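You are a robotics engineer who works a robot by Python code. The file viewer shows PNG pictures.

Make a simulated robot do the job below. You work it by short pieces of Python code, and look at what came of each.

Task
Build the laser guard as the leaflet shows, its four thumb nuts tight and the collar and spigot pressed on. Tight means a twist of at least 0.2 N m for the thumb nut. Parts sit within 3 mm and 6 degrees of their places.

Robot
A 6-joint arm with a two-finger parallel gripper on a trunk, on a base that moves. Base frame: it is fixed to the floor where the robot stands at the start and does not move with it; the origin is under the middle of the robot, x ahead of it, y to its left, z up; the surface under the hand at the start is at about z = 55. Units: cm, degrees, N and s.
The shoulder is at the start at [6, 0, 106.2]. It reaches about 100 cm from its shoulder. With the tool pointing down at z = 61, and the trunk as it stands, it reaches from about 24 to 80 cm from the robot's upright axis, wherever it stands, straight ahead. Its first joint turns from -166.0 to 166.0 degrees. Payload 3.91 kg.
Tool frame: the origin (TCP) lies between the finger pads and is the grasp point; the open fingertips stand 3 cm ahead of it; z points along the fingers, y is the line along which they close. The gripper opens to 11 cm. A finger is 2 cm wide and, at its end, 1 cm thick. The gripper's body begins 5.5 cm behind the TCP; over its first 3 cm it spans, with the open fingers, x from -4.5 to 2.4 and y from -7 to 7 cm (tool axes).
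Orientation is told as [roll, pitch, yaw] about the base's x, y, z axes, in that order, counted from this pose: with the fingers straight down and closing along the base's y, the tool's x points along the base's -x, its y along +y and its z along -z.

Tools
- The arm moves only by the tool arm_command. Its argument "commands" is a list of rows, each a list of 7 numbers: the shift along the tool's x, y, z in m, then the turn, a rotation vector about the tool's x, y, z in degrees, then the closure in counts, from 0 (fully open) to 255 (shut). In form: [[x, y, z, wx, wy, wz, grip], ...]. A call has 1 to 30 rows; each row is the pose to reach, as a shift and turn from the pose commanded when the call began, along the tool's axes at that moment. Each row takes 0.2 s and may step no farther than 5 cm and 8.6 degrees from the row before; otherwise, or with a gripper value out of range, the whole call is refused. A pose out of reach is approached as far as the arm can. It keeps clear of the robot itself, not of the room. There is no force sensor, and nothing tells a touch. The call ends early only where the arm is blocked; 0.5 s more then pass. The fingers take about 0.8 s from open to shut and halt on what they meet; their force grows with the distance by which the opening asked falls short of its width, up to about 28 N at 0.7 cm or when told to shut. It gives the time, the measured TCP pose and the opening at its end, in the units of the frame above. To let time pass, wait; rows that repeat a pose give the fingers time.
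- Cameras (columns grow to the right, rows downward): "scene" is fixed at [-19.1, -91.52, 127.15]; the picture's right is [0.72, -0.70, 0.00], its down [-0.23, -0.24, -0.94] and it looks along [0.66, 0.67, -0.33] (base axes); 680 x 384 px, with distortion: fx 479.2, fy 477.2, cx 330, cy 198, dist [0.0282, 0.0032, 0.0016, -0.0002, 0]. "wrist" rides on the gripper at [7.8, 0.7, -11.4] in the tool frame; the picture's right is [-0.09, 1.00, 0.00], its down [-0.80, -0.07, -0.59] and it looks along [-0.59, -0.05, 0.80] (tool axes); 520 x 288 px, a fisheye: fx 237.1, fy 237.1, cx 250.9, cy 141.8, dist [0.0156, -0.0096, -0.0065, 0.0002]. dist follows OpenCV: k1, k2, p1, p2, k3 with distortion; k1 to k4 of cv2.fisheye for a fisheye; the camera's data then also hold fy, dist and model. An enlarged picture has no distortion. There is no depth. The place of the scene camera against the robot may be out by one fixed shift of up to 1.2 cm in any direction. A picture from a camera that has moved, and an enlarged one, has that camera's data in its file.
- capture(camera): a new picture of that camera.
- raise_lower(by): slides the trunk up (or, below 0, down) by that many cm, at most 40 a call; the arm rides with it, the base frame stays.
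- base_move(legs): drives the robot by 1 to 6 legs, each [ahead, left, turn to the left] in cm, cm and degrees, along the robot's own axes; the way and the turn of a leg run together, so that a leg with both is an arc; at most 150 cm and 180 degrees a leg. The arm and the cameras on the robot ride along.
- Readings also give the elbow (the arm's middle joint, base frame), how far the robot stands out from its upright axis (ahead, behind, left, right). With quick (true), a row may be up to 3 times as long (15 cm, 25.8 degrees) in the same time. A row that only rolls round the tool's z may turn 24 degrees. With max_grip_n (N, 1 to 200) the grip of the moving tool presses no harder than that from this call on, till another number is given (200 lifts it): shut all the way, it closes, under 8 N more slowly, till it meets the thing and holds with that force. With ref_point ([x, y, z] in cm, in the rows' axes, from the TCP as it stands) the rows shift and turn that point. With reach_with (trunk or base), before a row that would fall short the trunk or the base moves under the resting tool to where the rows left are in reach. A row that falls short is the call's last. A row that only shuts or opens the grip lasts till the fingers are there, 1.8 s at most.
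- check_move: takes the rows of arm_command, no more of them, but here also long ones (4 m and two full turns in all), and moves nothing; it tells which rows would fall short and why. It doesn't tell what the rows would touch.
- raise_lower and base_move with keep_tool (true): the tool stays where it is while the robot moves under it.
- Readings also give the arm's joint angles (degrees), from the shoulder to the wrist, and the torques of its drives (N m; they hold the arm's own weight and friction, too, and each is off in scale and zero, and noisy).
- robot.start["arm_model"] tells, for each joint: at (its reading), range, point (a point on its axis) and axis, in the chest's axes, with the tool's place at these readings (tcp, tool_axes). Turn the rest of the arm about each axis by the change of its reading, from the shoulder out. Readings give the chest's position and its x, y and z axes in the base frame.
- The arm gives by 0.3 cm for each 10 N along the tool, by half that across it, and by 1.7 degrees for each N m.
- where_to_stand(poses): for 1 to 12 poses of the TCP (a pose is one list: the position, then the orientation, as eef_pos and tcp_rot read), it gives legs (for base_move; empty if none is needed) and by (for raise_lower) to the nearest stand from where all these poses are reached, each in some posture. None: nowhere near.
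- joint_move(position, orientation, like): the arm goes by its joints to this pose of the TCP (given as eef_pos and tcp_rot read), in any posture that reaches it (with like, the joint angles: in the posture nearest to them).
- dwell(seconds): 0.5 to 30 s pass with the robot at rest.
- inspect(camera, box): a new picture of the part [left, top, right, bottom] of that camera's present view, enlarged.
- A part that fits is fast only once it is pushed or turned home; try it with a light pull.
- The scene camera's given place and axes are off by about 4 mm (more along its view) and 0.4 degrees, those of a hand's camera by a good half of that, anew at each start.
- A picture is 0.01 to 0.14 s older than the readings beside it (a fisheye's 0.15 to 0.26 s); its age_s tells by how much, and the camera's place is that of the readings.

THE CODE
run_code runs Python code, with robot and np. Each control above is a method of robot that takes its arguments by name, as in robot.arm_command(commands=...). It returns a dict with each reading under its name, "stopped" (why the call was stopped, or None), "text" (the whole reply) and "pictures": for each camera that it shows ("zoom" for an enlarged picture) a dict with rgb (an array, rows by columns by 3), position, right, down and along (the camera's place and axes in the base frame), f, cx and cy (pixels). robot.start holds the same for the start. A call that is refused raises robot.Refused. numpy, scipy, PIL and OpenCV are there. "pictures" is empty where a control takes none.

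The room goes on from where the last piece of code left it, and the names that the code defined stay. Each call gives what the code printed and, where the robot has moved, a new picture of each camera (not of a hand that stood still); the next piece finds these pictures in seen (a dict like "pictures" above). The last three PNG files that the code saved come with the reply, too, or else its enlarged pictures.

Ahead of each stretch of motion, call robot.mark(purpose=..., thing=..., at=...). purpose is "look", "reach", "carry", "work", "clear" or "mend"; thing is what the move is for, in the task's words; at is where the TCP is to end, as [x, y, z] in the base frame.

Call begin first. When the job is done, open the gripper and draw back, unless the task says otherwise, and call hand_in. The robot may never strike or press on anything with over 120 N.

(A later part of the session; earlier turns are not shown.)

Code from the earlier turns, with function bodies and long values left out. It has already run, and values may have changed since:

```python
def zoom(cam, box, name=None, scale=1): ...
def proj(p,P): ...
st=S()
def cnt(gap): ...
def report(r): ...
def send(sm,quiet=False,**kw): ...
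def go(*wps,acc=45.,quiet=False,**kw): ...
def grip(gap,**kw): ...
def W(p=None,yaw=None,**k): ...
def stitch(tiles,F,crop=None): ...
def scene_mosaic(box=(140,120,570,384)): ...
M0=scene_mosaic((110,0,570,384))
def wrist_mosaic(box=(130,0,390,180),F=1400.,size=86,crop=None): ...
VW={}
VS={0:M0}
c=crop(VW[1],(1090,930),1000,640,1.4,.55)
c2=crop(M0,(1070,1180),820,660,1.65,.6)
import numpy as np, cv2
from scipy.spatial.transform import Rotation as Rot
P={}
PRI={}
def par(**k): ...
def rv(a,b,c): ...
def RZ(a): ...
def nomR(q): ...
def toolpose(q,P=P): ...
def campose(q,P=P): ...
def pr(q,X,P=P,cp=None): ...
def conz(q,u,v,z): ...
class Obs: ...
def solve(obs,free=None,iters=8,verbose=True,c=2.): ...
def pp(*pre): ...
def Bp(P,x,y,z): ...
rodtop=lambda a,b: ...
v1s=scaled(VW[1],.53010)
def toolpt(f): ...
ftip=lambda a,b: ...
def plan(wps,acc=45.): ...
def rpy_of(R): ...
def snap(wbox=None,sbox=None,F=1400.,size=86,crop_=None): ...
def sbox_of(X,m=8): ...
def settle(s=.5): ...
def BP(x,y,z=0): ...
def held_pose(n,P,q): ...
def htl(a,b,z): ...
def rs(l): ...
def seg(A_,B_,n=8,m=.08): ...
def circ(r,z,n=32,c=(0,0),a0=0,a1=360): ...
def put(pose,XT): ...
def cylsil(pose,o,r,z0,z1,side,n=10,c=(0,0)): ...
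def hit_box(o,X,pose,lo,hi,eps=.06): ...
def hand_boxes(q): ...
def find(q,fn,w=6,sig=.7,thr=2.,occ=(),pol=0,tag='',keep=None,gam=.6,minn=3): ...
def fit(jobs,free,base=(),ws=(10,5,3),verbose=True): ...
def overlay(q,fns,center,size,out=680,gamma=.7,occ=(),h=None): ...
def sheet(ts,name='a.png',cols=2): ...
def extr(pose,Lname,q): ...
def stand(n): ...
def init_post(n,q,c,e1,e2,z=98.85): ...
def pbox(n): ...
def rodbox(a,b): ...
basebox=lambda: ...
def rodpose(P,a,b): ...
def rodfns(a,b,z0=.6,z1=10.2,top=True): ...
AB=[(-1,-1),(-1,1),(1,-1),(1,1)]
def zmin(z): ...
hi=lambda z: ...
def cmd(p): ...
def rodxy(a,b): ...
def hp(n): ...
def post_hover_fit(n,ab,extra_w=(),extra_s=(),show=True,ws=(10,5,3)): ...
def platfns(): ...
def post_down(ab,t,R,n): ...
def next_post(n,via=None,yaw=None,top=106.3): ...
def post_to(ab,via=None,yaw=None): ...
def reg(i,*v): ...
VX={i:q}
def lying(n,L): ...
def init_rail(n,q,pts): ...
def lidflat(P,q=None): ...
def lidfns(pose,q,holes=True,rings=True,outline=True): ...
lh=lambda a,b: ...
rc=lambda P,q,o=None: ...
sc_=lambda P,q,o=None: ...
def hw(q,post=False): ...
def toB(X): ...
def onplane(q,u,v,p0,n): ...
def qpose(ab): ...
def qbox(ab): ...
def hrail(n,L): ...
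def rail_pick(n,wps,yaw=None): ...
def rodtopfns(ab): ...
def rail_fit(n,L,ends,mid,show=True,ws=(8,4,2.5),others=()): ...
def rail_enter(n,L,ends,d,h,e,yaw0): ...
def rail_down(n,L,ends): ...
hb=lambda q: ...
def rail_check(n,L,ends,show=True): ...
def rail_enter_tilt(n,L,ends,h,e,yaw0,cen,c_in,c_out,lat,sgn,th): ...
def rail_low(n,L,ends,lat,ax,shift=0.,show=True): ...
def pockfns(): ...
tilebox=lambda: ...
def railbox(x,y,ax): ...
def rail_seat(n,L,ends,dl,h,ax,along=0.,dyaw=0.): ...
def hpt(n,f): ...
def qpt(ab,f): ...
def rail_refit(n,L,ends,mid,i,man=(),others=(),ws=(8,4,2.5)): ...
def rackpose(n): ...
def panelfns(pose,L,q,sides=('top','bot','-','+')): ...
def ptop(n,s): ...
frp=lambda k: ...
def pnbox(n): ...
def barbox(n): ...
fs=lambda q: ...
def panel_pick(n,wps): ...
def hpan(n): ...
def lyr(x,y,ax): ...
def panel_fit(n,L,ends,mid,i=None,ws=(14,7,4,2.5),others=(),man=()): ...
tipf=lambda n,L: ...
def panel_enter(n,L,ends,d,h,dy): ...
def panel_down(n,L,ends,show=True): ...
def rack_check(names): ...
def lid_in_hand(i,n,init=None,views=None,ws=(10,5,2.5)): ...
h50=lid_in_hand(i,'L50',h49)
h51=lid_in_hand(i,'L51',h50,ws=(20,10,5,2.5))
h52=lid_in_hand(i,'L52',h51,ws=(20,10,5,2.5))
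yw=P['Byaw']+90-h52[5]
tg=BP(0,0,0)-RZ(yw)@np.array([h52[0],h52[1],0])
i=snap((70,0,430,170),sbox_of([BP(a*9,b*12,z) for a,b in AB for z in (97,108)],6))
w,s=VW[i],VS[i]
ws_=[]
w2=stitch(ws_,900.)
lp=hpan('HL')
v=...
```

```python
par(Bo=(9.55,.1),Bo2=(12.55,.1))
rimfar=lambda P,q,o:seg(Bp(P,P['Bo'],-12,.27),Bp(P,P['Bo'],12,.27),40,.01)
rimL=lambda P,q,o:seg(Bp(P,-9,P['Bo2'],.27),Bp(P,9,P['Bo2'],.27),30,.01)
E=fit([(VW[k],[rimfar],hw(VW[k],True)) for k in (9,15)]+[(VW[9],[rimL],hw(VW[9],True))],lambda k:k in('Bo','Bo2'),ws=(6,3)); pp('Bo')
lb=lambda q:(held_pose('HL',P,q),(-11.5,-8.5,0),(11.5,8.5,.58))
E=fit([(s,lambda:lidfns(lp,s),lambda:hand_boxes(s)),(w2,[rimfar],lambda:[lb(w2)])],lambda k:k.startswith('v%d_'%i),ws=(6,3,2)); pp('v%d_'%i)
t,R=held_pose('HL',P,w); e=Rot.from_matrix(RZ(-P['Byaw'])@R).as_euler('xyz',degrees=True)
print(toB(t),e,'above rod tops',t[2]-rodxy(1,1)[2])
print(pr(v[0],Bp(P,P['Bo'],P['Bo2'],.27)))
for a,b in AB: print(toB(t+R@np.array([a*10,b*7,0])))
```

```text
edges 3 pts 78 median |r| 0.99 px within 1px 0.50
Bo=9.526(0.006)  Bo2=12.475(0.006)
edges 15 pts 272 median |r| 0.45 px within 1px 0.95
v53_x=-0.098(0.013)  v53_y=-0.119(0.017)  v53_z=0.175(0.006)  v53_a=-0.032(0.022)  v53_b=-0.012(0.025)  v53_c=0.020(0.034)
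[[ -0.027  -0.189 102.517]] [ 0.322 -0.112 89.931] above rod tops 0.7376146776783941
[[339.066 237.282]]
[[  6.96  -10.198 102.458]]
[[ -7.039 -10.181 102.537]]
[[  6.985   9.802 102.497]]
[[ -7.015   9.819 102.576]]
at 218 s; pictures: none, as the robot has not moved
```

```python
def wz(X,half=14):
    w0=robot.capture(camera='wrist')['pictures']['wrist']; u,v_=proj(w0,X)[0]
    if v_<half: b=[u-(half-v_),0,u+(half-v_),4] if v_<0 else [u-half,0,u+half,2*half]
    else: b=[u-half,v_-half,u+half,v_+half]
    if v_<0: k=-v_+half; b=[u-k,0,u+k,4]
    q=zoom('wrist',b); q.update({k:VW[st.n][k] for k in('cam','id','gap','tcp','rot')}); return q
X1=Bp(P,P['Bo'],P['Bo2'],.27); q1=wz(X1); X2=rodxy(1,-1); q2=wz(X2)
v2=sheet([overlay(q1,[rimfar,rimL],X1,q1['f']*.14,out=500,gamma=.5),overlay(q2,extr(qpose((1,-1)),'Lp',q2)+rodtopfns((1,-1))+lidfns(lp,q2),X2,q2['f']*.34,out=500,gamma=.7)])
```

```text
at 218 s; pictures: a.png
```

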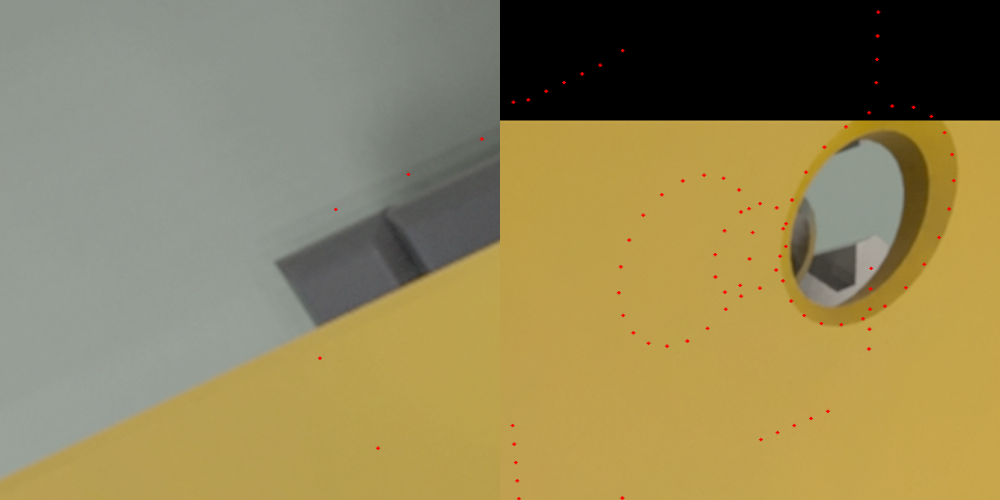

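```python
par(Bo=(9.55,.2),Bo2=(12.55,.2),Bo3=(.27,.2))
bc=lambda a,b:(lambda P,q=None,o=None:Bp(P,a*P['Bo'],b*P['Bo2'],P['Bo3']))
tmp=[Obs(c,bc(-1,-1),(52,69)),Obs(c,bc(-1,1),(1344,101)),Obs(c,bc(1,1),(1244,828)),Obs(c2,bc(-1,-1),(471,984)),Obs(c2,bc(1,-1),(1308,796)),Obs(c2,bc(-1,1),(59,597))]
solve(tmp,lambda k:k.startswith('Bo')); pp('Bo'); rs(tmp)
man=[Obs(v2[0],bc(1,1),(274,263),sig=4)]
E=fit([(s,lambda:lidfns(lp,s),lambda:hand_boxes(s))],lambda k:k.startswith('v%d_'%i),base=man,ws=(6,3,2)); pp('v%d_'%i); rs(man)
t,R=held_pose('HL',P,w); e=Rot.from_matrix(RZ(-P['Byaw'])@R).as_euler('xyz',degrees=True)
print(toB(t),e,'above rod tops',t[2]-rodxy(1,1)[2])
```

```text
rms 0.78
Bo=9.473(0.010)  Bo2=12.473(0.012)  Bo3=0.210(0.012)
[-1.  -1.4] [-0.2  0.8] [-1.5 -0.2] [1.  0.2] [-0.6 -0.5] [-0.8  0.4]
edges 14 pts 248 median |r| 0.53 px within 1px 0.96
v53_x=-0.029(0.018)  v53_y=-0.038(0.022)  v53_z=0.148(0.008)  v53_a=-0.032(0.021)  v53_b=-0.048(0.027)  v53_c=0.023(0.035)
[ 1.7 -3. ]
[[  0.02   -0.092 102.49 ]] [ 0.288 -0.122 89.933] above rod tops 0.7106715364225238
at 218 s; pictures: none, as the robot has not moved
```

```python
d=RZ(P['Byaw'])@np.array([-.02,.095,0]); p=st.P+d; dz=t[2]-(P['T']+P['Bf']+11)
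r=go(W(p-[0,0,.35],st.rpy[2]+.06,v=1.5,r=.1),W(p-[0,0,dz+.05],v=2),acc=8)
i=snap(None,sbox_of([BP(a*9,b*12,z) for a,b in AB for z in (97,105)],6)); s=VS[i]
par(Dz=(11,1),Dux=(0,.1),Duy=(0,.1),Duc=(0,.3),Dua=(0,.3),Dub=(0,.3))
lidon=lambda P,q=None:(Bp(P,P['Dux'],P['Duy'],P['Dz']),RZ(P['Byaw']+90+P['Duc'])@rv(P['Dua'],P['Dub'],0))
E=fit([(s,lambda:lidfns(lidon,s),lambda:hand_boxes(s)+[rodbox(*k) for k in AB])],lambda k:k[:2] in('Du','Dz'),ws=(8,4,2)); pp('Du','Dz')
sheet([overlay(s,[],BP(0,0,100.5),800,out=1200,h=300)]);
```

```text
t 219.6 pos [43.96, -13.59, 104.11] rot [0.0, -0.3, 150.2] gap 4.37 | cmd [ 43.996 -13.404 104.051] [  0.      0.    150.233] | stop None
  q [10.2, 22.4, 0.0, 99.4, -0.1, 58.5, -160.3] tau [-1.0, -10.48, -1.72, -9.22, -0.65, -0.23, 0.07] chest [0.15, -0.09, 106.19]
stop 54 tool [ 43.804 -13.5   104.082] [  0.078  -0.243 150.018] minus cmd [-0.192 -0.096  0.032] [ 0.078 -0.243 -0.215]
edges 14 pts 193 median |r| 0.50 px within 1px 0.93
Dux=-0.022(0.030)  Duy=-0.009(0.066)  Duc=0.009(0.055)  Dua=-0.052(0.037)  Dub=-0.031(0.025)
Dz=11.015(0.020)
at 220 s; pictures: scene, wrist, a.png
```

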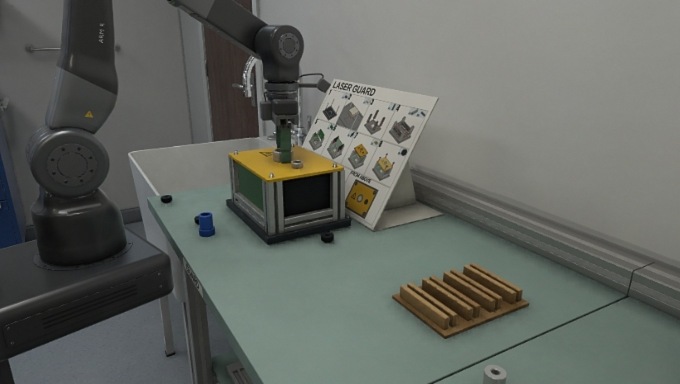

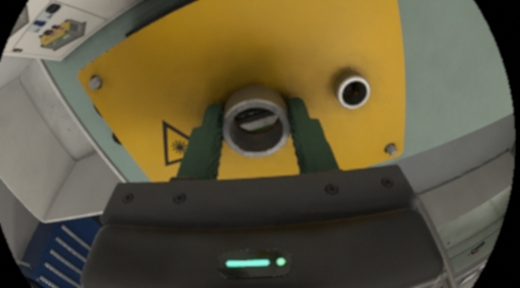

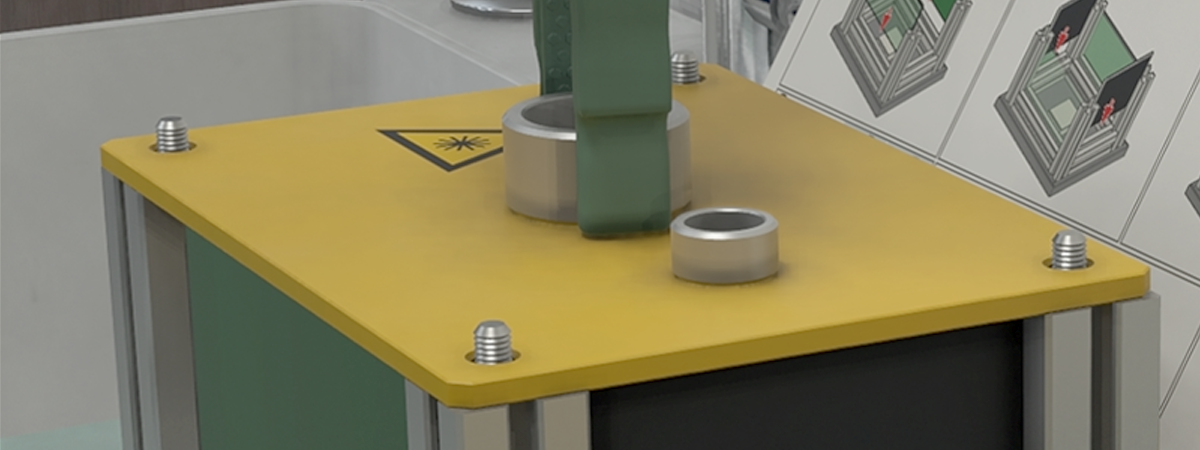

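```python
Tb=P['Tb']
N2=conz(v1s,685,174,Tb+1.45); N3=conz(VW[6],*pr(VW[6],[47.5,8.9,89.4])[0],Tb+1.45); print(N2)
vv=sheet([overlay(M0,[],[41.6,-29.5,88.7],110,out=340,gamma=.5),overlay(VX[15],[],[41.6,-29.5,89],130,out=340,gamma=.5),overlay(VW[1],[],N2,170,out=340,gamma=.5),overlay(VW[1],[],[29.5,13.7,89],220,out=340,gamma=.5),
overlay(VX['col'],[],[47.5,8.9,89],300,out=340,gamma=.5),overlay(VX['col'],[],[51.5,4.9,89.5],560,out=340,gamma=.5),overlay(M0,[],[51.5,4.9,89.5],170,out=340,gamma=.5),overlay(M0,[],[26.3,-9.7,90],190,out=340,gamma=.6)],cols=4)
```

```text
[28.281 -3.867 89.397]
at 220 s; pictures: a.png
```

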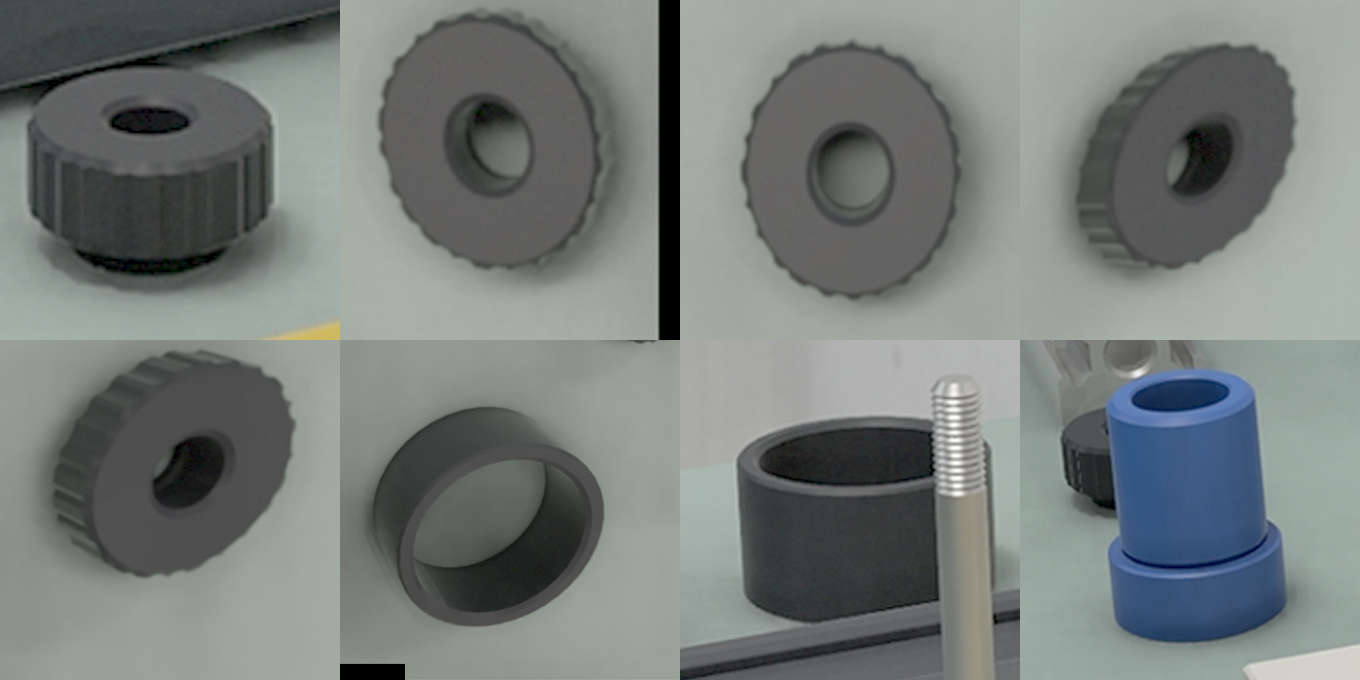

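```python
par(Nh=(1.45,.1),Nr=(1.28,.05),Nb=(.53,.05),Nbo=(.85,.1))
for n,X in (('N4',(P['n4_x'],P['n4_y'])),('N1',(P['n1_x'],P['n1_y'])),('N2',N2),('N3',conz(vv[4],194,473,Tb+1.45))): par(**{n+'_x':X[0],n+'_y':X[1]})
def ontable(n): return lambda P,q=None:(np.array([P[n+'_x'],P[n+'_y'],P['Tb']]),np.eye(3))
def farhalf(pose,P,q,o,r,z,n=24,near=False,span=80):
    t,R=pose(P,q); v=R.T@(o-t); a=np.degrees(np.arctan2(v[1],v[0]))+(0 if near else 180)
    return put((t,R),circ(r,z,n,a0=a-span,a1=a+span*(1+2/(n-1))))
def nutfns(pose,q,sil=True):
    f=[lambda P,q,o:put(pose(P,q),circ(P['Nb'],P['Nh'],24)), lambda P,q,o:farhalf(pose,P,q,o,P['Nr']-.03,P['Nh']-.05)]
    if sil: f+=[(lambda P,q,o,s=s:cylsil(pose(P,q),o,P['Nr'],.55,P['Nh']-.15,s,6)) for s in (-1,1)]
    if q['cam']=='scene': f+=[lambda P,q,o:farhalf(pose,P,q,o,P['Nbo'],0,12,True,60)]
    return f
tmp=[Obs(vv[0],lambda P,q,o:np.array([P['N4_x'],P['N4_y'],P['Tb']+P['Nh']]),(149,114)),Obs(vv[1],lambda P,q,o:np.array([P['N4_x'],P['N4_y'],P['Tb']+P['Nh']]),(489,145))]
solve(tmp,lambda k:k[0]=='N')
J=[(q,nutfns(ontable(n),q,q['cam']=='scene'),[]) for n,qs in (('N4',[M0,VX[15],VW[1]]),('N1',[M0,VW[1],VW[0]]),('N2',[VW[1],VW[0]]),('N3',[VX['col'],VW[0],VX['29c']])) for q in qs]
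J=[j for j in J if j[0] is not VX['col']]
EN=fit(J,lambda k:k[0]=='N',ws=(8,4,2)); pp('N')
X=conz(vv[5],501,536,Tb+3)
par(C_x=X[0],C_y=X[1],Ch=(3.,.3),Cro=(2.7,.1),Cri=(2.25,.1),S_x=P['spt_x'],S_y=P['spt_y'],Sh=(4.4,.2),Sro=(1.35,.1),Sri=(.9,.1),Sbr=(1.6,.1),Sbh=(1.3,.2))
def collarfns(pose,q):
    return [lambda P,q,o:farhalf(pose,P,q,o,P['Cri'],P['Ch']-.05,30,True),lambda P,q,o:farhalf(pose,P,q,o,P['Cro'],P['Ch']-.08,30),lambda P,q,o:farhalf(pose,P,q,o,P['Cro'],0.03,30,True,70)]+[(lambda P,q,o,s=s:cylsil(pose(P,q),o,P['Cro'],.3,P['Ch']-.3,s,8)) for s in (-1,1)]
def spigfns(pose,q):
    return [lambda P,q,o:put(pose(P,q),circ(P['Sri'],P['Sh'],30)),lambda P,q,o:farhalf(pose,P,q,o,P['Sbr'],0.03,24,True,70)]+[(lambda P,q,o,s=s:cylsil(pose(P,q),o,P['Sro'],2.2,P['Sh']-.3,s,8)) for s in (-1,1)]+[(lambda P,q,o,s=s:cylsil(pose(P,q),o,P['Sbr'],.2,P['Sbh']-.2,s,6)) for s in (-1,1)]
J=[(q,collarfns(ontable('C'),q),[basebox(),rodbox(-1,-1)] if q is M0 else []) for q in (M0,VW[0],VX['29c'])]+[(q,spigfns(ontable('S'),q),[]) for q in (M0,VW[1],VW[2])]
EC=fit(J,lambda k:k[0] in 'CS',ws=(10,5,2.5)); pp('C','S')
for n in ('N1','N2','N3','N4','C','S'): print(n,toB([P[n+'_x'],P[n+'_y'],0]))
sheet([overlay(M0,nutfns(ontable('N4'),M0),[41.6,-29.5,88.7],110,out=300,gamma=.5),overlay(VX['29c'],nutfns(ontable('N3'),VX['29c']),[47.5,8.9,89],300,out=300,gamma=.5),overlay(VX['29c'],collarfns(ontable('C'),VX['29c']),[51.5,4.9,89.5],560,out=300,gamma=.5),overlay(M0,spigfns(ontable('S'),M0),[26.3,-9.7,90],190,out=300,gamma=.6)],cols=4);
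```

```text
rms 0.14
edges 23 pts 394 median |r| 0.44 px within 1px 0.80
Nh=1.510(0.005)  Nr=1.282(0.003)  Nb=0.518(0.002)  Nbo=0.850(0.000)  N4_x=41.277(0.005)  N4_y=-29.531(0.005)  N1_x=29.360(0.004)  N1_y=13.646(0.005)  N2_x=28.326(0.005)  N2_y=-3.871(0.005)  N3_x=46.835(0.005)  N3_y=9.039(0.005)
edges 32 pts 488 median |r| 0.44 px within 1px 0.78
C_x=51.427(0.004)  C_y=4.235(0.003)  Ch=3.036(0.008)  Cro=2.661(0.003)  Cri=2.265(0.006)
S_x=26.360(0.002)  S_y=-9.679(0.002)  Sh=4.297(0.007)  Sro=1.341(0.002)  Sri=0.891(0.003)  Sbr=1.596(0.002)  Sbh=1.299(0.200)
N1 [[-20.893  22.561   0.   ]]
N2 [[-17.425   5.36    0.   ]]
N3 [[-2.82  22.565  0.   ]]
N4 [[  1.643 -16.148   0.   ]]
C [[ 2.845 19.09   0.   ]]
S [[-17.843  -0.757   0.   ]]
at 220 s; pictures: a.png
```

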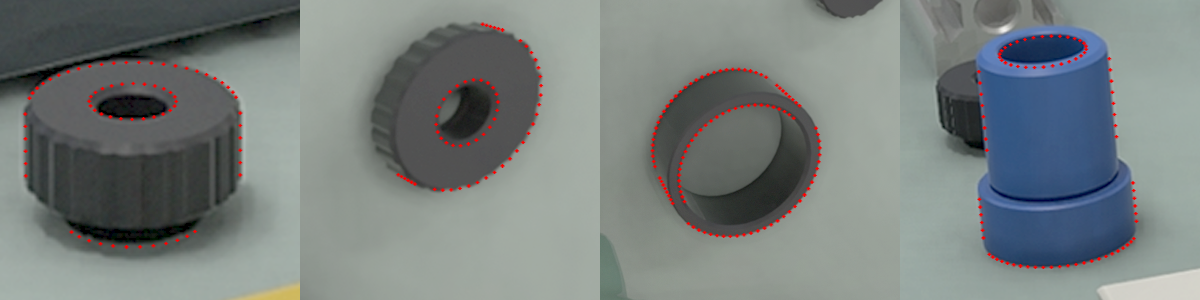

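```python
s1=VS[1]; t_,R_=toolpose(s1)
def tp(X): return t_+np.atleast_2d(X)@R_.T
print('optical centre px',pr(s1,campose(VW[1])[0]))
for u,v_ in ((101,243),(46,182),(97,141),(158,195)):
    print((onplane(s1,u,v_,t_+R_[:,1]*(0.42-1.1),R_[:,1])-t_)@R_,(onplane(s1,u,v_,t_+R_[:,1]*(0.42+1.1),R_[:,1])-t_)@R_)
s=scene_mosaic((250,55,340,150)); s['id']=st.n
s27=VS[27]; t2,R2=toolpose(s27)
def grid(xs,ys,zs): return toolpt(lambda P,q:np.array([[x,y,z] for x in xs for y in ys for z in zs]))
vv=sheet([overlay(s,[grid([-4.5,2.4],[-2,2],[-5.5,-8.5]),grid([8.12],[.42],[-11.35])],toolpose(s)[0]+[0,0,9]+toolpose(s)[1][:,0]*2,520,out=700,h=400),overlay(VS[31],[grid([-4.5],[-2,2],[-5.5,-8.5,-10.5])],toolpose(VS[31])[0]+[0,0,7],400,out=540)])
```

```text
optical centre px [[120.018 228.53 ]]
[  9.131  -0.68  -11.013] [  8.402   1.52  -10.864]
[ 10.603  -0.68  -12.855] [  9.909   1.52  -12.75 ]
[  8.912  -0.68  -14.011] [  8.178   1.52  -13.933]
[  7.191  -0.68  -12.378] [  6.416   1.52  -12.262]
at 220 s; pictures: a.png
```

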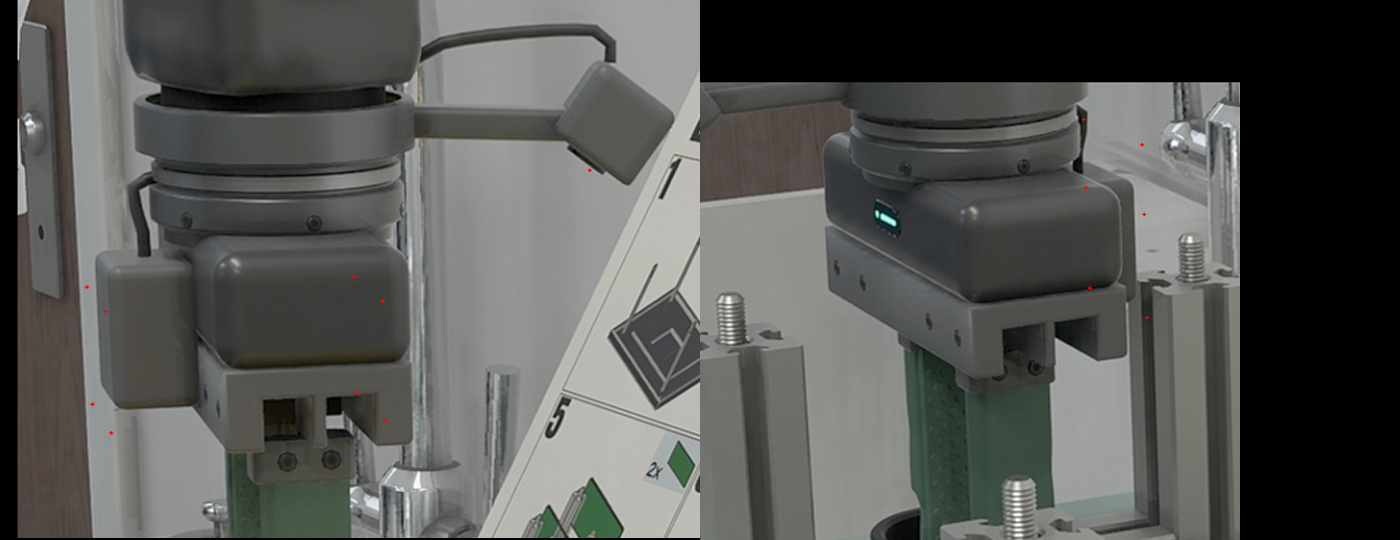

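```python
LZ=P['T']+P['Bf']+11+P['Dt']   # lid's top face
def nut_pick(n,wps,yw,dz=4.5):
    g=np.array([P[n+'_x'],P[n+'_y'],P['Tb']+3.45])
    robot.mark(purpose='reach',thing='thumb nut',at=g.round(1).tolist())
    sm=plan(wps+[W(cmd(g+[0,0,dz]),yw,r=2),W(cmd(g),v=9)]); r=send(np.vstack([sm,np.r_[sm[-1,:6],0]]))
    assert 2.35<r['finger_gap']<2.7 and not r['stopped']
def lidbox(): return (lidon(P),(-11.5,-8.5,0),(11.5,8.5,P['Dt']))
def thrfns(ab): return [(lambda P,q,o,s=s:cylsil(rodpose(P,*ab),o,.385,11.7,12.15,s,6)) for s in (-1,1)]
def nut_fit(n,ab,i=None,ws=(12,6,3),show=True):
    rt=rodxy(*ab)
    if i is None: i=snap((150,0,360,160),sbox_of([rt+[0,0,6],rt-[0,0,2]]))
    w,s=VW[i],VS[i]; hn=hpan(n)
    nb=lambda q:(held_pose(n,P,q),(-1.3,-1.3,0),(1.3,1.3,1.5))
    hn_w=lambda:[lambda P,q,o:put(hn(P,q),circ(P['Nb'],P['Nh'],24)),lambda P,q,o:farhalf(hn,P,q,o,P['Nr']-.03,P['Nh']-.05,span=55),lambda P,q,o:farhalf(hn,P,q,o,P['Nr']-.02,.45,near=True,span=55)]
    lw=lambda:[f for f in lidfns(lidon,w,rings=False)]
    J=[(w,hn_w,hand_boxes(w)),(w,lw,lambda:hand_boxes(w)+[nb(w)]+[rodbox(*k) for k in AB]),(s,lambda:nutfns(hn,s)+[(lambda P,q,o,k=k:cylsil(hn(P,q),o,P['Nbo'],.05,.3,k,3)) for k in (-1,1)],hand_boxes(s)),(s,lambda:fingerfns(s),[])]
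    E=fit(J,lambda k:k.startswith(n+'_') or k.startswith('v%d_'%i),ws=ws); pp(n+'_','v%d_'%i)
    t,R=held_pose(n,P,w); print('nut bottom - rod top',t-rt,'tilt',Rot.from_matrix(R).as_euler('xyz',degrees=True)[:2])
    if show: sheet([overlay(w,hn_w()+lw(),t,900,out=600,gamma=.6),overlay(s,nutfns(hn,s)+fingerfns(s)+thrfns(ab),t+[0,0,1],200,out=600,gamma=.55)])
    return i,t,R
def fingerfns(q): return []
robot.mark(purpose='clear',thing='lid',at=BP(0,0,108).round(1).tolist())
grip(6.0,quiet=True)
st.off=np.array([-.03,-.1,.08])
nut_pick('N1',[W([st.P[0],st.P[1],109],r=2),W(cmd(BP(-17,19,106)),r=4,gap=4.2)],160)
ab=(-1,1); rt=rodxy(*ab)
robot.mark(purpose='carry',thing='thumb nut',at=[round(rt[0],1),round(rt[1],1),105.0])
st.off=np.array([-.02,-.14,.08]); yN=168
r=go(W([st.P[0],st.P[1],104],r=4),W(cmd(BP(-12,15,108)),r=3),W(cmd(rt+[0,0,5.6]),yN,r=1),W(cmd(rt+[0,0,4.3]),v=4)); settle()
par(HN1_x=(0,.3),HN1_y=(0,.03),HN1_z=(-3.45,.1),HN1_a=(0,.3),HN1_b=(0,.5),HN1_c=(0,.01))
i,t,R=nut_fit('HN1',ab)
```

```text
t 226.3 pos [29.25, 13.6, 91.38] rot [0.1, -0.1, 159.9] gap 2.44 | cmd [29.39  13.746 91.317] [  0.   0. 160.] | stop None
  q [-44.1, 27.5, 0.0, 127.5, 0.1, 25.1, -116.0] tau [0.3, -7.61, -1.0, -2.13, -0.44, -0.1, 0.02] chest [0.07, 0.11, 106.17]
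t 229.2 pos [39.62, -2.16, 106.2] rot [-0.2, 0.2, 168.0] gap 2.44 | cmd [ 39.609  -1.911 105.999] [  0.   0. 168.] | stop None
  q [-7.5, 12.7, 0.0, 108.0, 0.1, 59.1, -160.5] tau [-0.85, -6.25, -1.72, -7.86, -0.77, -0.17, 0.12] chest [-0.06, 0.16, 106.16]
stop 55 tool [ 39.636  -2.132 105.967] [ -0.081   0.174 167.982] minus cmd [ 0.027 -0.22  -0.032] [-0.081  0.174 -0.018]
edges 8 pts 99 median |r| 0.54 px within 1px 0.65
HN1_x=-0.003(0.017)  HN1_y=0.007(0.006)  HN1_z=-3.507(0.025)  HN1_a=0.170(0.266)  HN1_b=0.420(0.329)  HN1_c=-0.000(0.010)
v55_x=-0.140(0.016)  v55_y=-0.005(0.009)  v55_z=-0.071(0.027)  v55_a=-0.011(0.058)  v55_b=0.022(0.058)  v55_c=-0.048(0.043)
nut bottom - rod top [-0.081 -0.091  0.61 ] tilt [0.104 0.576]
at 230 s; pictures: scene, wrist, a.png
```

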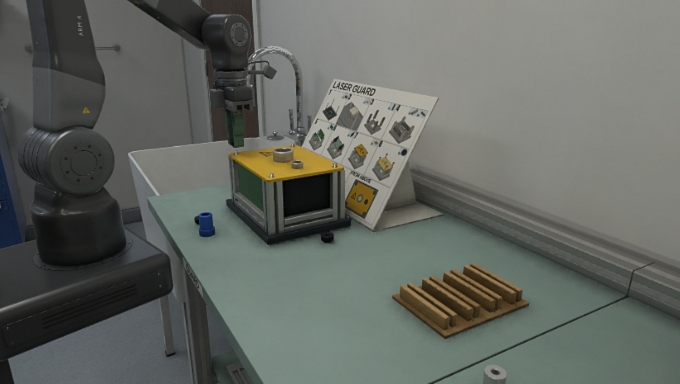

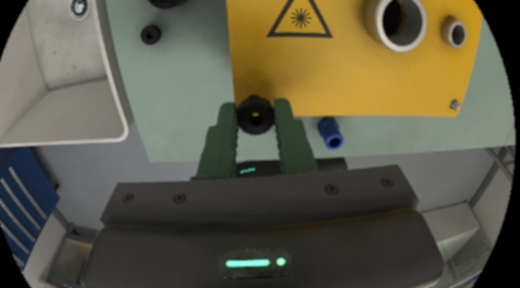

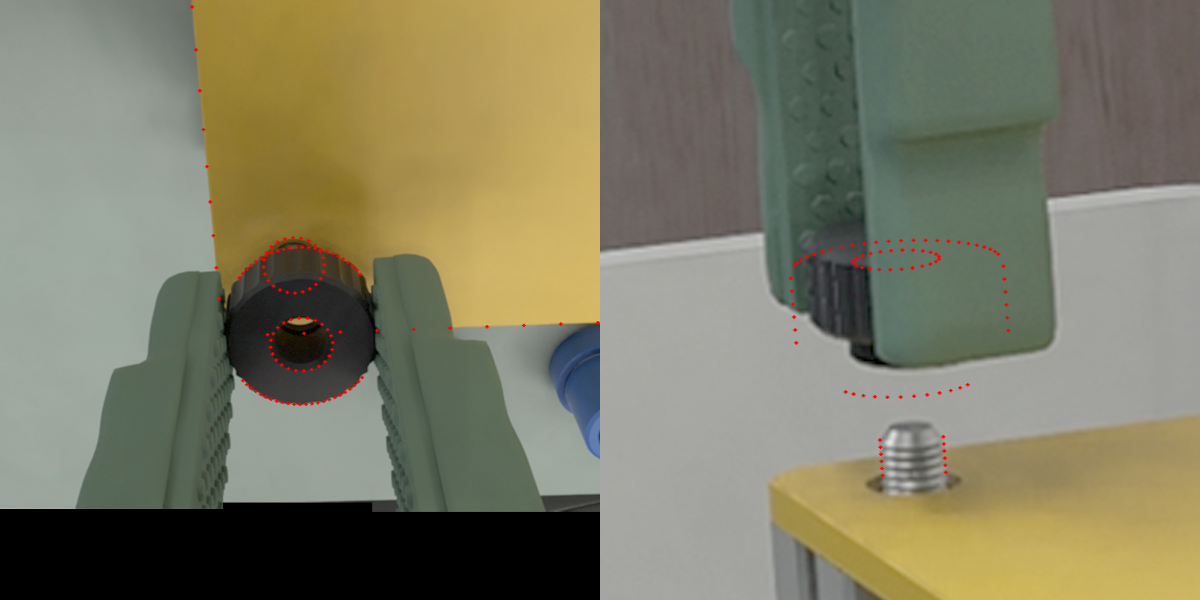

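```python
w,s=VW[i],VS[i]
fp=[ftip(a,b) for a,b in AB]
for k in 'xyzabc': P['v%d_%s'%(i,k)]=0
P['HN1_z']=-3.45;P['HN1_x']=0;P['HN1_b']=0
vv=sheet([overlay(w,fp,rt+[0,0,1.3],420,out=600,gamma=.5),overlay(s,fp+nutfns(hpan('HN1'),s),rt+[0,0,1.2],130,out=600,gamma=.5)])
print(w['gap'],toolpose(w)[0],w['tcp'])
```

```text
2.44 [ 39.636  -2.132 105.967] [ 39.61  -2.14 106.22]
at 230 s; pictures: a.png
```

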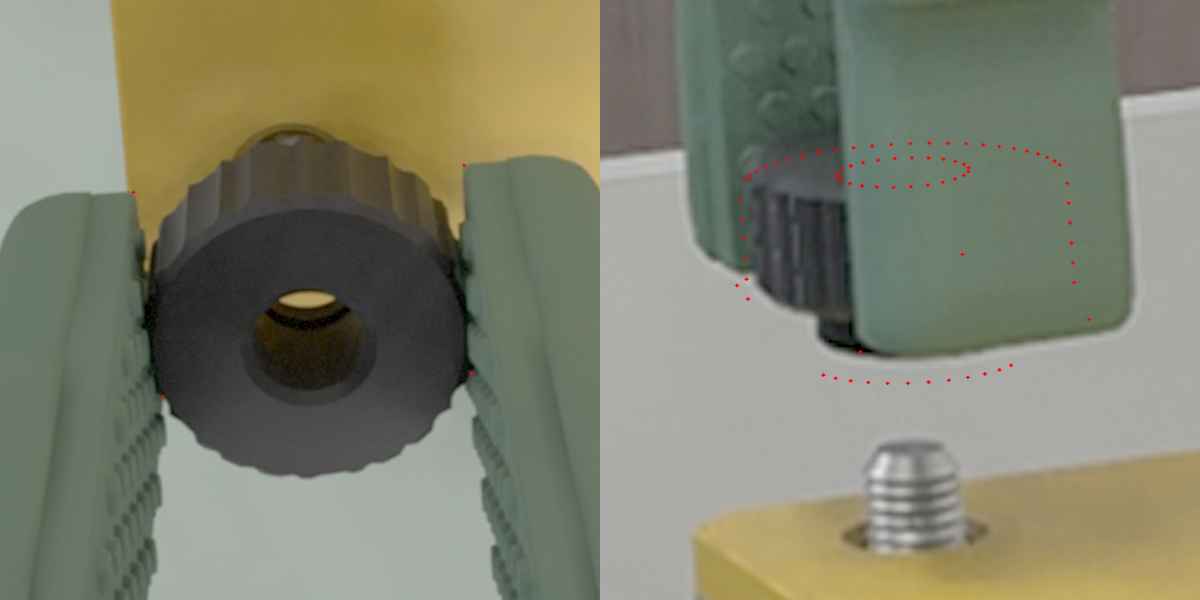

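```python
def wide(i,box=(100,0,480,160)):
    q=wrist_mosaic(box,F=1300.,size=76,crop=np.array([[-1.5,-1.],[1.5,.2]])); q['id']=i; return q
def lidmarks(q): return lidfns(lidon,q,holes=False)+sum([rodtopfns(k) for k in AB if k not in DONE],[])+[(lambda P,q,o,k=k:farhalf(lambda P,q:(put(lidon(P),(np.array([[k[1]*10,-k[0]*7,0.]]),np.zeros((1,3))))[0][0],np.eye(3)),P,q,o,P['Dh'],P['Dt'],12,True,60)) for k in AB if k not in DONE]
DONE=[]
def ringboxes(): return [(lidon(P),(-2.2,-2.2,0),(2.2,2.2,2.6)),(lidon(P),(-8,-1.2,0),(-5.6,1.2,1.6))]
def nutbox(k): return (rodpose(P,*k),(-1.35,-1.35,11.5),(1.35,1.35,13.2))
def nut_fit(n,ab,i=None,ws=(12,6,3),show=True,box=(100,0,480,160),lidfree=False):
    rt=rodxy(*ab)
    if i is None: i=snap(None,sbox_of([rt+[0,0,6],rt-[0,0,2]]))
    if VW[i].get('model'): VW[i]=wide(i,box)
    w,s=VW[i],VS[i]; hn=hpan(n)
    nb=lambda q:(held_pose(n,P,q),(-1.3,-1.3,0),(1.3,1.3,1.5))
    hn_w=[lambda P,q,o:put(hn(P,q),circ(P['Nb'],P['Nh'],24)),lambda P,q,o:farhalf(hn,P,q,o,P['Nr']-.03,P['Nh']-.05,span=55)]
    hs=[(lambda P,q,o,k=k:cylsil(hn(P,q),o,P['Nr'],.55,P['Nh']-.15,k,6)) for k in (-1,1)]+[(lambda P,q,o,k=k:cylsil(hn(P,q),o,P['Nbo'],.08,.28,k,3)) for k in (-1,1)]+[lambda P,q,o:farhalf(hn,P,q,o,P['Nbo'],0,20,True,70),lambda P,q,o:farhalf(hn,P,q,o,P['Nr']-.03,P['Nh']-.05,30)]
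    J1=[(w,lambda:lidmarks(w),lambda:hand_boxes(w)+[nb(w)]+[nutbox(k) for k in DONE])]
    E1=fit(J1,lambda k:k.startswith('v%d_'%i) or (lidfree and k in('Dux','Duy','Duc')),ws=(14,7,3))
    J=[(w,hn_w,hand_boxes(w)),(s,hs,lambda:hand_boxes(s))]
    E=fit(J,lambda k:k.startswith(n+'_'),ws=ws); pp(n+'_','v%d_'%i)
    t,R=held_pose(n,P,w); print('nut bottom - rod top',t-rt,'tool axis - rod',toolpose(w)[0]+toolpose(w)[1][:,2]*2-rt,'tilt',rpy_of(toolpose(w)[1]))
    if show: sheet([overlay(w,hn_w+lidmarks(w),t,2400,out=900,h=1330,gamma=.6),overlay(s,hs+fp+thrfns(ab),t+[0,0,.5],130,out=500,gamma=.55,occ=hand_boxes(s)[2:])])
    return i,t,R
par(Nbo=.78,HN1_z=(-3.38,.06),HN1_a=(0,.2),HN1_b=(0,.3))
P['Dz']=11.0;P['Dua']=0;P['Dub']=0; PRI['Dux']=(0,.04);PRI['Duy']=(0,.04)
VW[i]=wide(i)
i,t,R=nut_fit('HN1',ab,i,lidfree=True); pp('Du')
```

```text
edges 9 pts 136 median |r| 0.93 px within 1px 0.55
edges 5 pts 60 median |r| 0.82 px within 1px 0.57
HN1_x=0.028(0.011)  HN1_y=0.000(0.006)  HN1_z=-3.545(0.013)  HN1_a=0.065(0.191)  HN1_b=0.237(0.254)  HN1_c=-0.000(0.010)
v55_x=0.069(0.020)  v55_y=0.062(0.009)  v55_z=0.094(0.009)  v55_a=-0.123(0.029)  v55_b=0.061(0.034)  v55_c=0.004(0.055)
nut bottom - rod top [ 0.096 -0.018  0.737] tool axis - rod [ 0.12  -0.022  2.282] tilt [  0.051   0.14  167.986]
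Dux=0.057(0.011)  Duy=0.116(0.009)  Duc=-0.096(0.058)  Dua=0.000(0.037)  Dub=0.000(0.025)
at 230 s; pictures: a.png
```

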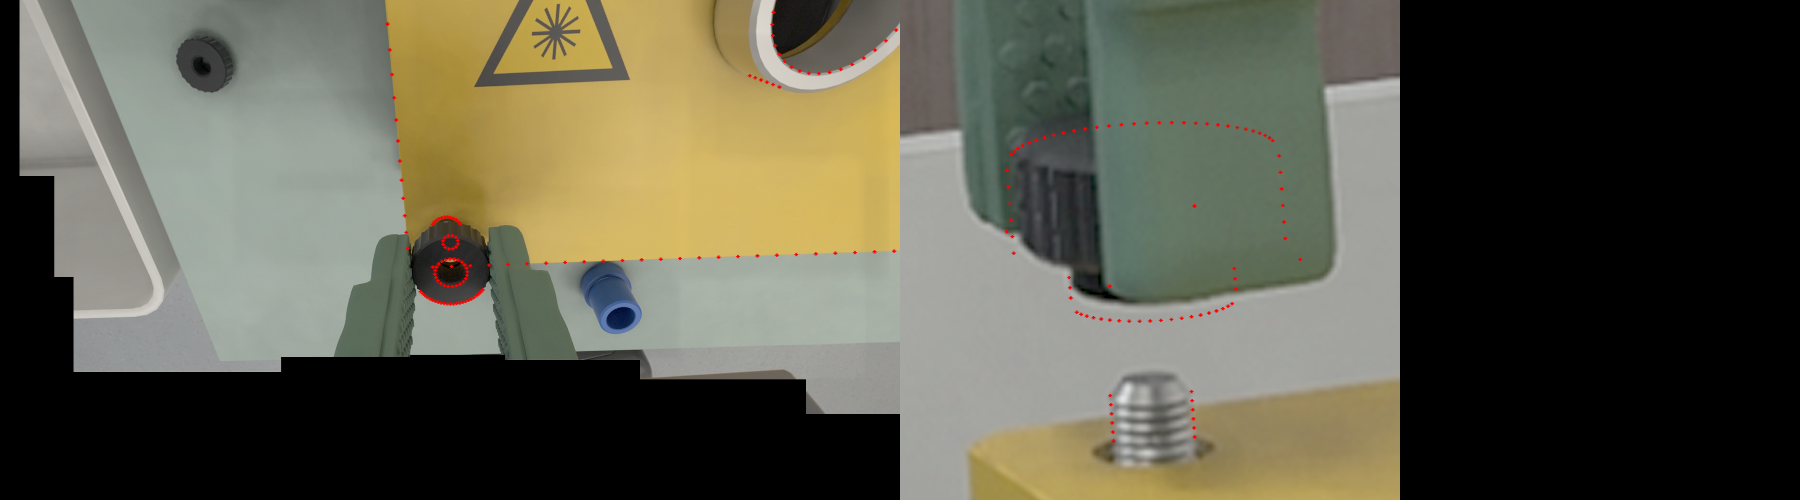

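```python
def nut_fit(n,ab,i=None,ws=(12,6,3),show=True,box=(100,0,480,160),zg=None):
    rt=rodxy(*ab)
    if i is None: i=snap(None,sbox_of([rt+[0,0,6],rt-[0,0,2]]))
    if VW[i].get('model'): VW[i]=wide(i,box)
    w,s=VW[i],VS[i]; hn=hpan(n)
    nb=lambda q:(held_pose(n,P,q),(-1.3,-1.3,0),(1.3,1.3,1.5))
    hn_w=[lambda P,q,o:put(hn(P,q),circ(P['Nb'],P['Nh'],24))]
    hs=[(lambda P,q,o,k=k:cylsil(hn(P,q),o,P['Nr'],.6,P['Nh']-.2,k,6)) for k in (-1,1)]+[lambda P,q,o:farhalf(hn,P,q,o,P['Nbo']-.05,0.03,24,True,70)]
    J1=[(w,lambda:lidmarks(w),lambda:hand_boxes(w)+[nb(w)]+[nutbox(k) for k in DONE])]
    fit(J1,lambda k:k.startswith('v%d_'%i),ws=(14,7,3),verbose=False)
    fb=lambda q:[(b[0],np.array(b[1])-[.1,0,0],np.array(b[2])+[.1,0,.05]) for b in hand_boxes(q)]
    J=J1+[(w,hn_w,hand_boxes(w)),(s,hs,lambda:fb(s))]
    E=fit(J,lambda k:k.startswith(n+'_') or k.startswith('v%d_'%i),ws=ws); pp(n+'_','v%d_'%i)
    t,R=held_pose(n,P,w); print('nut bottom - rod top',t-rt,'tool axis - rod',toolpose(w)[0]+toolpose(w)[1][:,2]*2-rt,'tilt',rpy_of(toolpose(w)[1]))
    if show: sheet([overlay(w,hn_w+lidmarks(w),t,500,out=500,gamma=.55),overlay(s,hs+fp+thrfns(ab),t+[0,0,.5],130,out=500,gamma=.55)])
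    return i,t,R
par(HN1_z=(-3.39,.02),HN1_x=(0,.2),HN1_a=(0,.1),HN1_b=(0,.1)); P['Dux']=0;P['Duy']=0.02;P['Duc']=0; P['Nh']=1.48
i,t,R=nut_fit('HN1',ab,i,ws=(6,4,2.5))
```

```text
edges 11 pts 139 median |r| 0.55 px within 1px 0.67
HN1_x=-0.059(0.011)  HN1_y=-0.000(0.006)  HN1_z=-3.370(0.017)  HN1_a=0.004(0.100)  HN1_b=0.014(0.099)  HN1_c=0.000(0.010)
v55_x=-0.019(0.006)  v55_y=-0.030(0.004)  v55_z=0.117(0.008)  v55_a=-0.083(0.026)  v55_b=0.002(0.031)  v55_c=0.045(0.019)
nut bottom - rod top [ 0.096 -0.124  0.935] tool axis - rod [ 0.034 -0.111  2.305] tilt [ -0.      0.189 168.027]
at 230 s; pictures: a.png
```

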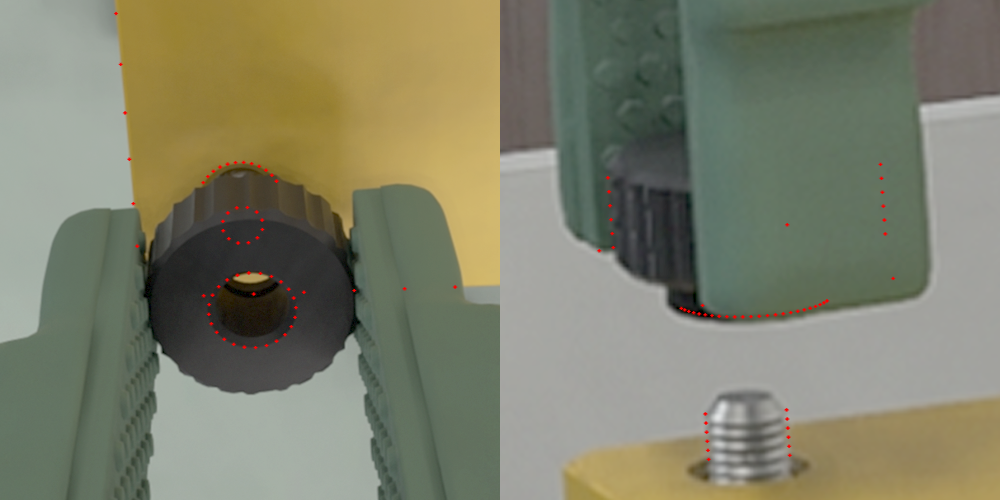

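```python
p=st.P+[-.06,.10,0]; zc=st.P[2]-.92   # commanded z at which the nut's underside is level with the rod's tip
r=go(W([p[0],p[1],zc+.3],v=2,r=.1),W([p[0],p[1],zc-.3],v=1.2),acc=10)
def look_nut(ab,size=110,out=420,ret=False):
    rt=rodxy(*ab); i=snap(None,sbox_of([rt+[0,0,3],rt-[0,0,2]])); s=VS[i]
    marks=[lambda P,q,o:np.array([rt+[0,0,z]+ (RZ(-35)@np.array([k,0,0])) for z in (0,-.25,-.5,-.71) for k in (-1.6,1.6)])]
    return overlay(s,marks,rt+[0,0,.3],size,out=out,gamma=.5)
sheet([look_nut(ab)]);
```

```text
t 231.0 pos [39.45, -2.06, 104.92] rot [-0.3, 0.2, 168.0] gap 2.47 | cmd [ 39.549  -1.811 104.779] [  0.   0. 168.] | stop None
  q [-7.7, 13.6, 0.0, 109.2, 0.1, 57.0, -160.4] tau [-0.98, -6.63, -1.28, -7.07, -0.82, -0.39, 0.14] chest [-0.05, 0.16, 106.16]
stop 56 tool [ 39.318  -1.942 104.865] [ -0.097   0.047 167.82 ] minus cmd [-0.231 -0.131  0.085] [-0.097  0.047 -0.18 ]
at 231 s; pictures: scene, wrist, a.png
```

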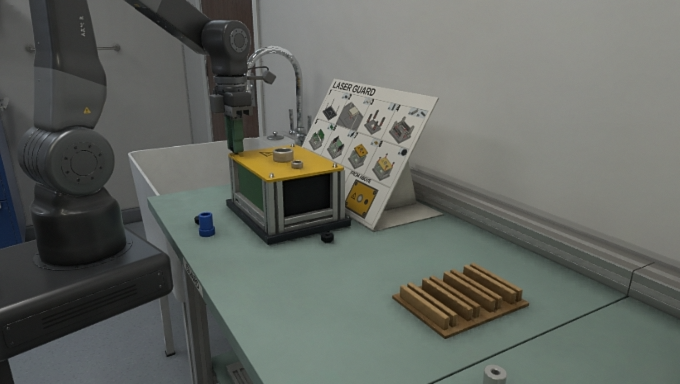

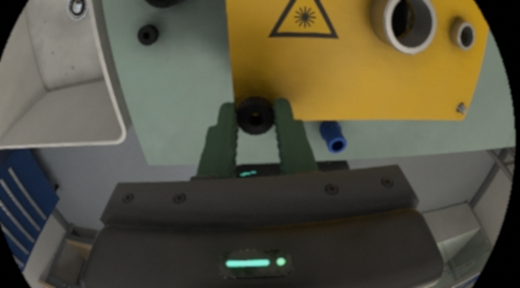

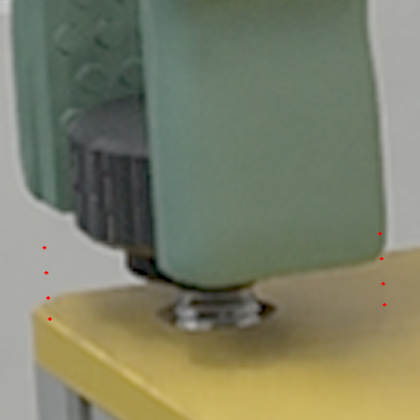

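```python
def spin_rows(segs):
    """segs: list of (turn in deg, + = clockwise; dz down in cm; gap; step)"""
    rows=[];a=0;z=0
    for turn,dz,gap,step in segs:
        if turn==0: z+=dz; rows.append([0,0,z/100,0,0,a,cnt(gap)]); continue
        n=int(np.ceil(abs(turn)/step))+1; wts=np.ones(n); wts[0]=wts[-1]=.5; f=np.cumsum(wts)/wts.sum()
        for k in f: rows.append([0,0,(z+dz*k)/100,0,0,a+turn*k,cnt(gap)])
        a+=turn; z+=dz
    return rows,a,z
def spin(segs,quiet=False,**kw):
    rows,a,z=spin_rows(segs); r=robot.arm_command(commands=[[float(x) for x in row] for row in rows],**kw); st.r=r
    st.P=st.P-[0,0,z]; st.rpy=st.rpy-[0,0,a]; st.gap=segs[-1][2]
    if r['stopped']: print('STOPPED',r['text'])
    if not quiet: report(r)
    return r
robot.mark(purpose='work',thing='thumb nut',at=[round(rt[0],1),round(rt[1],1),104.5])
try:
    r=spin([(120,.06,0,20)])
except robot.Refused as e: print('refused',e)
sheet([look_nut(ab)]);
```

```text
t 232.8 pos [39.53, -1.98, 104.97] rot [-0.2, 0.0, 47.8] gap 2.47 | cmd [ 39.549  -1.811 104.719] [ 0.  0. 48.] | stop None
  q [-7.9, 13.8, 0.0, 109.1, -0.2, 56.9, -39.8] tau [-0.72, -5.85, -1.29, -5.14, -0.46, 0.57, -0.02] chest [-0.05, 0.16, 106.16]
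stop 57 tool [ 39.49   -2.041 104.885] [-0.145  0.051 47.614] minus cmd [-0.059 -0.229  0.165] [-0.145  0.051 -0.386]
at 233 s; pictures: scene, wrist, a.png
```

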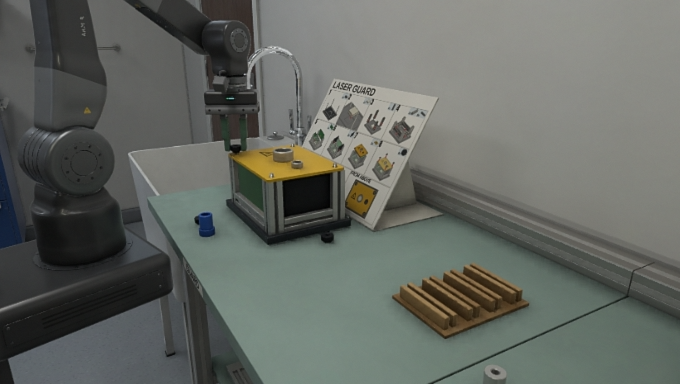

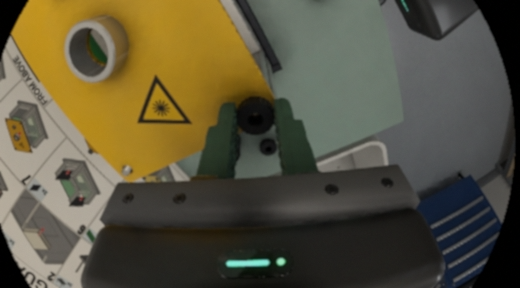

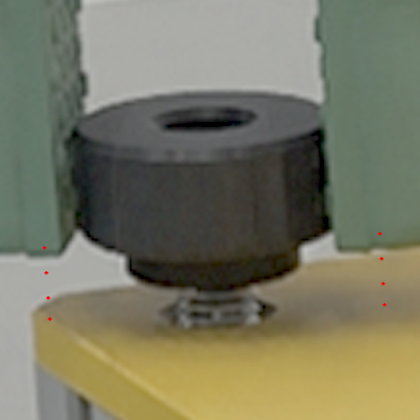

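```python
def nut_height(ab,i=None,z0=None,show=True,ws=(7,4,2)):
    rt=rodxy(*ab)
    if i is None: i=snap(None,sbox_of([rt+[0,0,3],rt-[0,0,2]]))
    s=VS[i]; par(M_z=(z0 if z0 is not None else P.get('M_z',-.3),.5),M_x=(0,.03),M_y=(0,.03))
    ps=lambda P,q=None:(rodtop(*ab)(P)+np.array([P['M_x'],P['M_y'],P['M_z']]),np.eye(3))
    f=[lambda P,q,o:farhalf(ps,P,q,o,P['Nr']-.03,P['Nh']-.05,30),lambda P,q,o:farhalf(ps,P,q,o,P['Nbo']-.03,0.02,24,True,70),lambda P,q,o:farhalf(ps,P,q,o,.41,P['Nh']-.1,12,False,60)]+[(lambda P,q,o,k=k:cylsil(ps(P),o,P['Nbo'],.08,.25,k,4)) for k in (-1,1)]
    fb=[(b[0],np.array(b[1])-[.1,.05,0],np.array(b[2])+[.1,.05,.05]) for b in hand_boxes(s)]
    try:
        fit([(s,f,fb)],lambda k:k.startswith('M_'),ws=ws,verbose=False)
        print('nut underside: %.3f from rod tip, %.3f above lid'%(P['M_z'],rt[2]+P['M_z']-LZ),'xy %.2f %.2f'%(P['M_x'],P['M_y']))
    except Exception as e: print('no fit',e)
    return overlay(s,f,rt+[0,0,.3],110,out=380,gamma=.5,occ=fb)
P['Nbo']=.8
a=nut_height(ab,57,-.28)
r=spin([(205,.07,0,20)])
b=nut_height(ab); sheet([a,b]);
```

```text
nut underside: -0.283 from rod tip, 0.447 above lid xy -0.01 -0.00
t 235.5 pos [39.56, -2.14, 104.8] rot [0.2, 0.0, -157.3] gap 2.47 | cmd [ 39.549  -1.811 104.649] [   0.    0. -157.] | stop None
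  q [-7.7, 13.9, 0.0, 109.2, -0.1, 56.9, 165.0] tau [-0.47, -6.12, -1.21, -7.2, -0.39, -0.78, 0.1] chest [0.1, 0.01, 106.25]
stop 58 tool [ 39.505  -2.109 104.836] [   0.1      0.021 -157.215] minus cmd [-0.044 -0.298  0.187] [ 0.1    0.021 -0.215]
nut underside: -0.337 from rod tip, 0.393 above lid xy -0.03 0.02
at 235 s; pictures: scene, wrist, a.png
```

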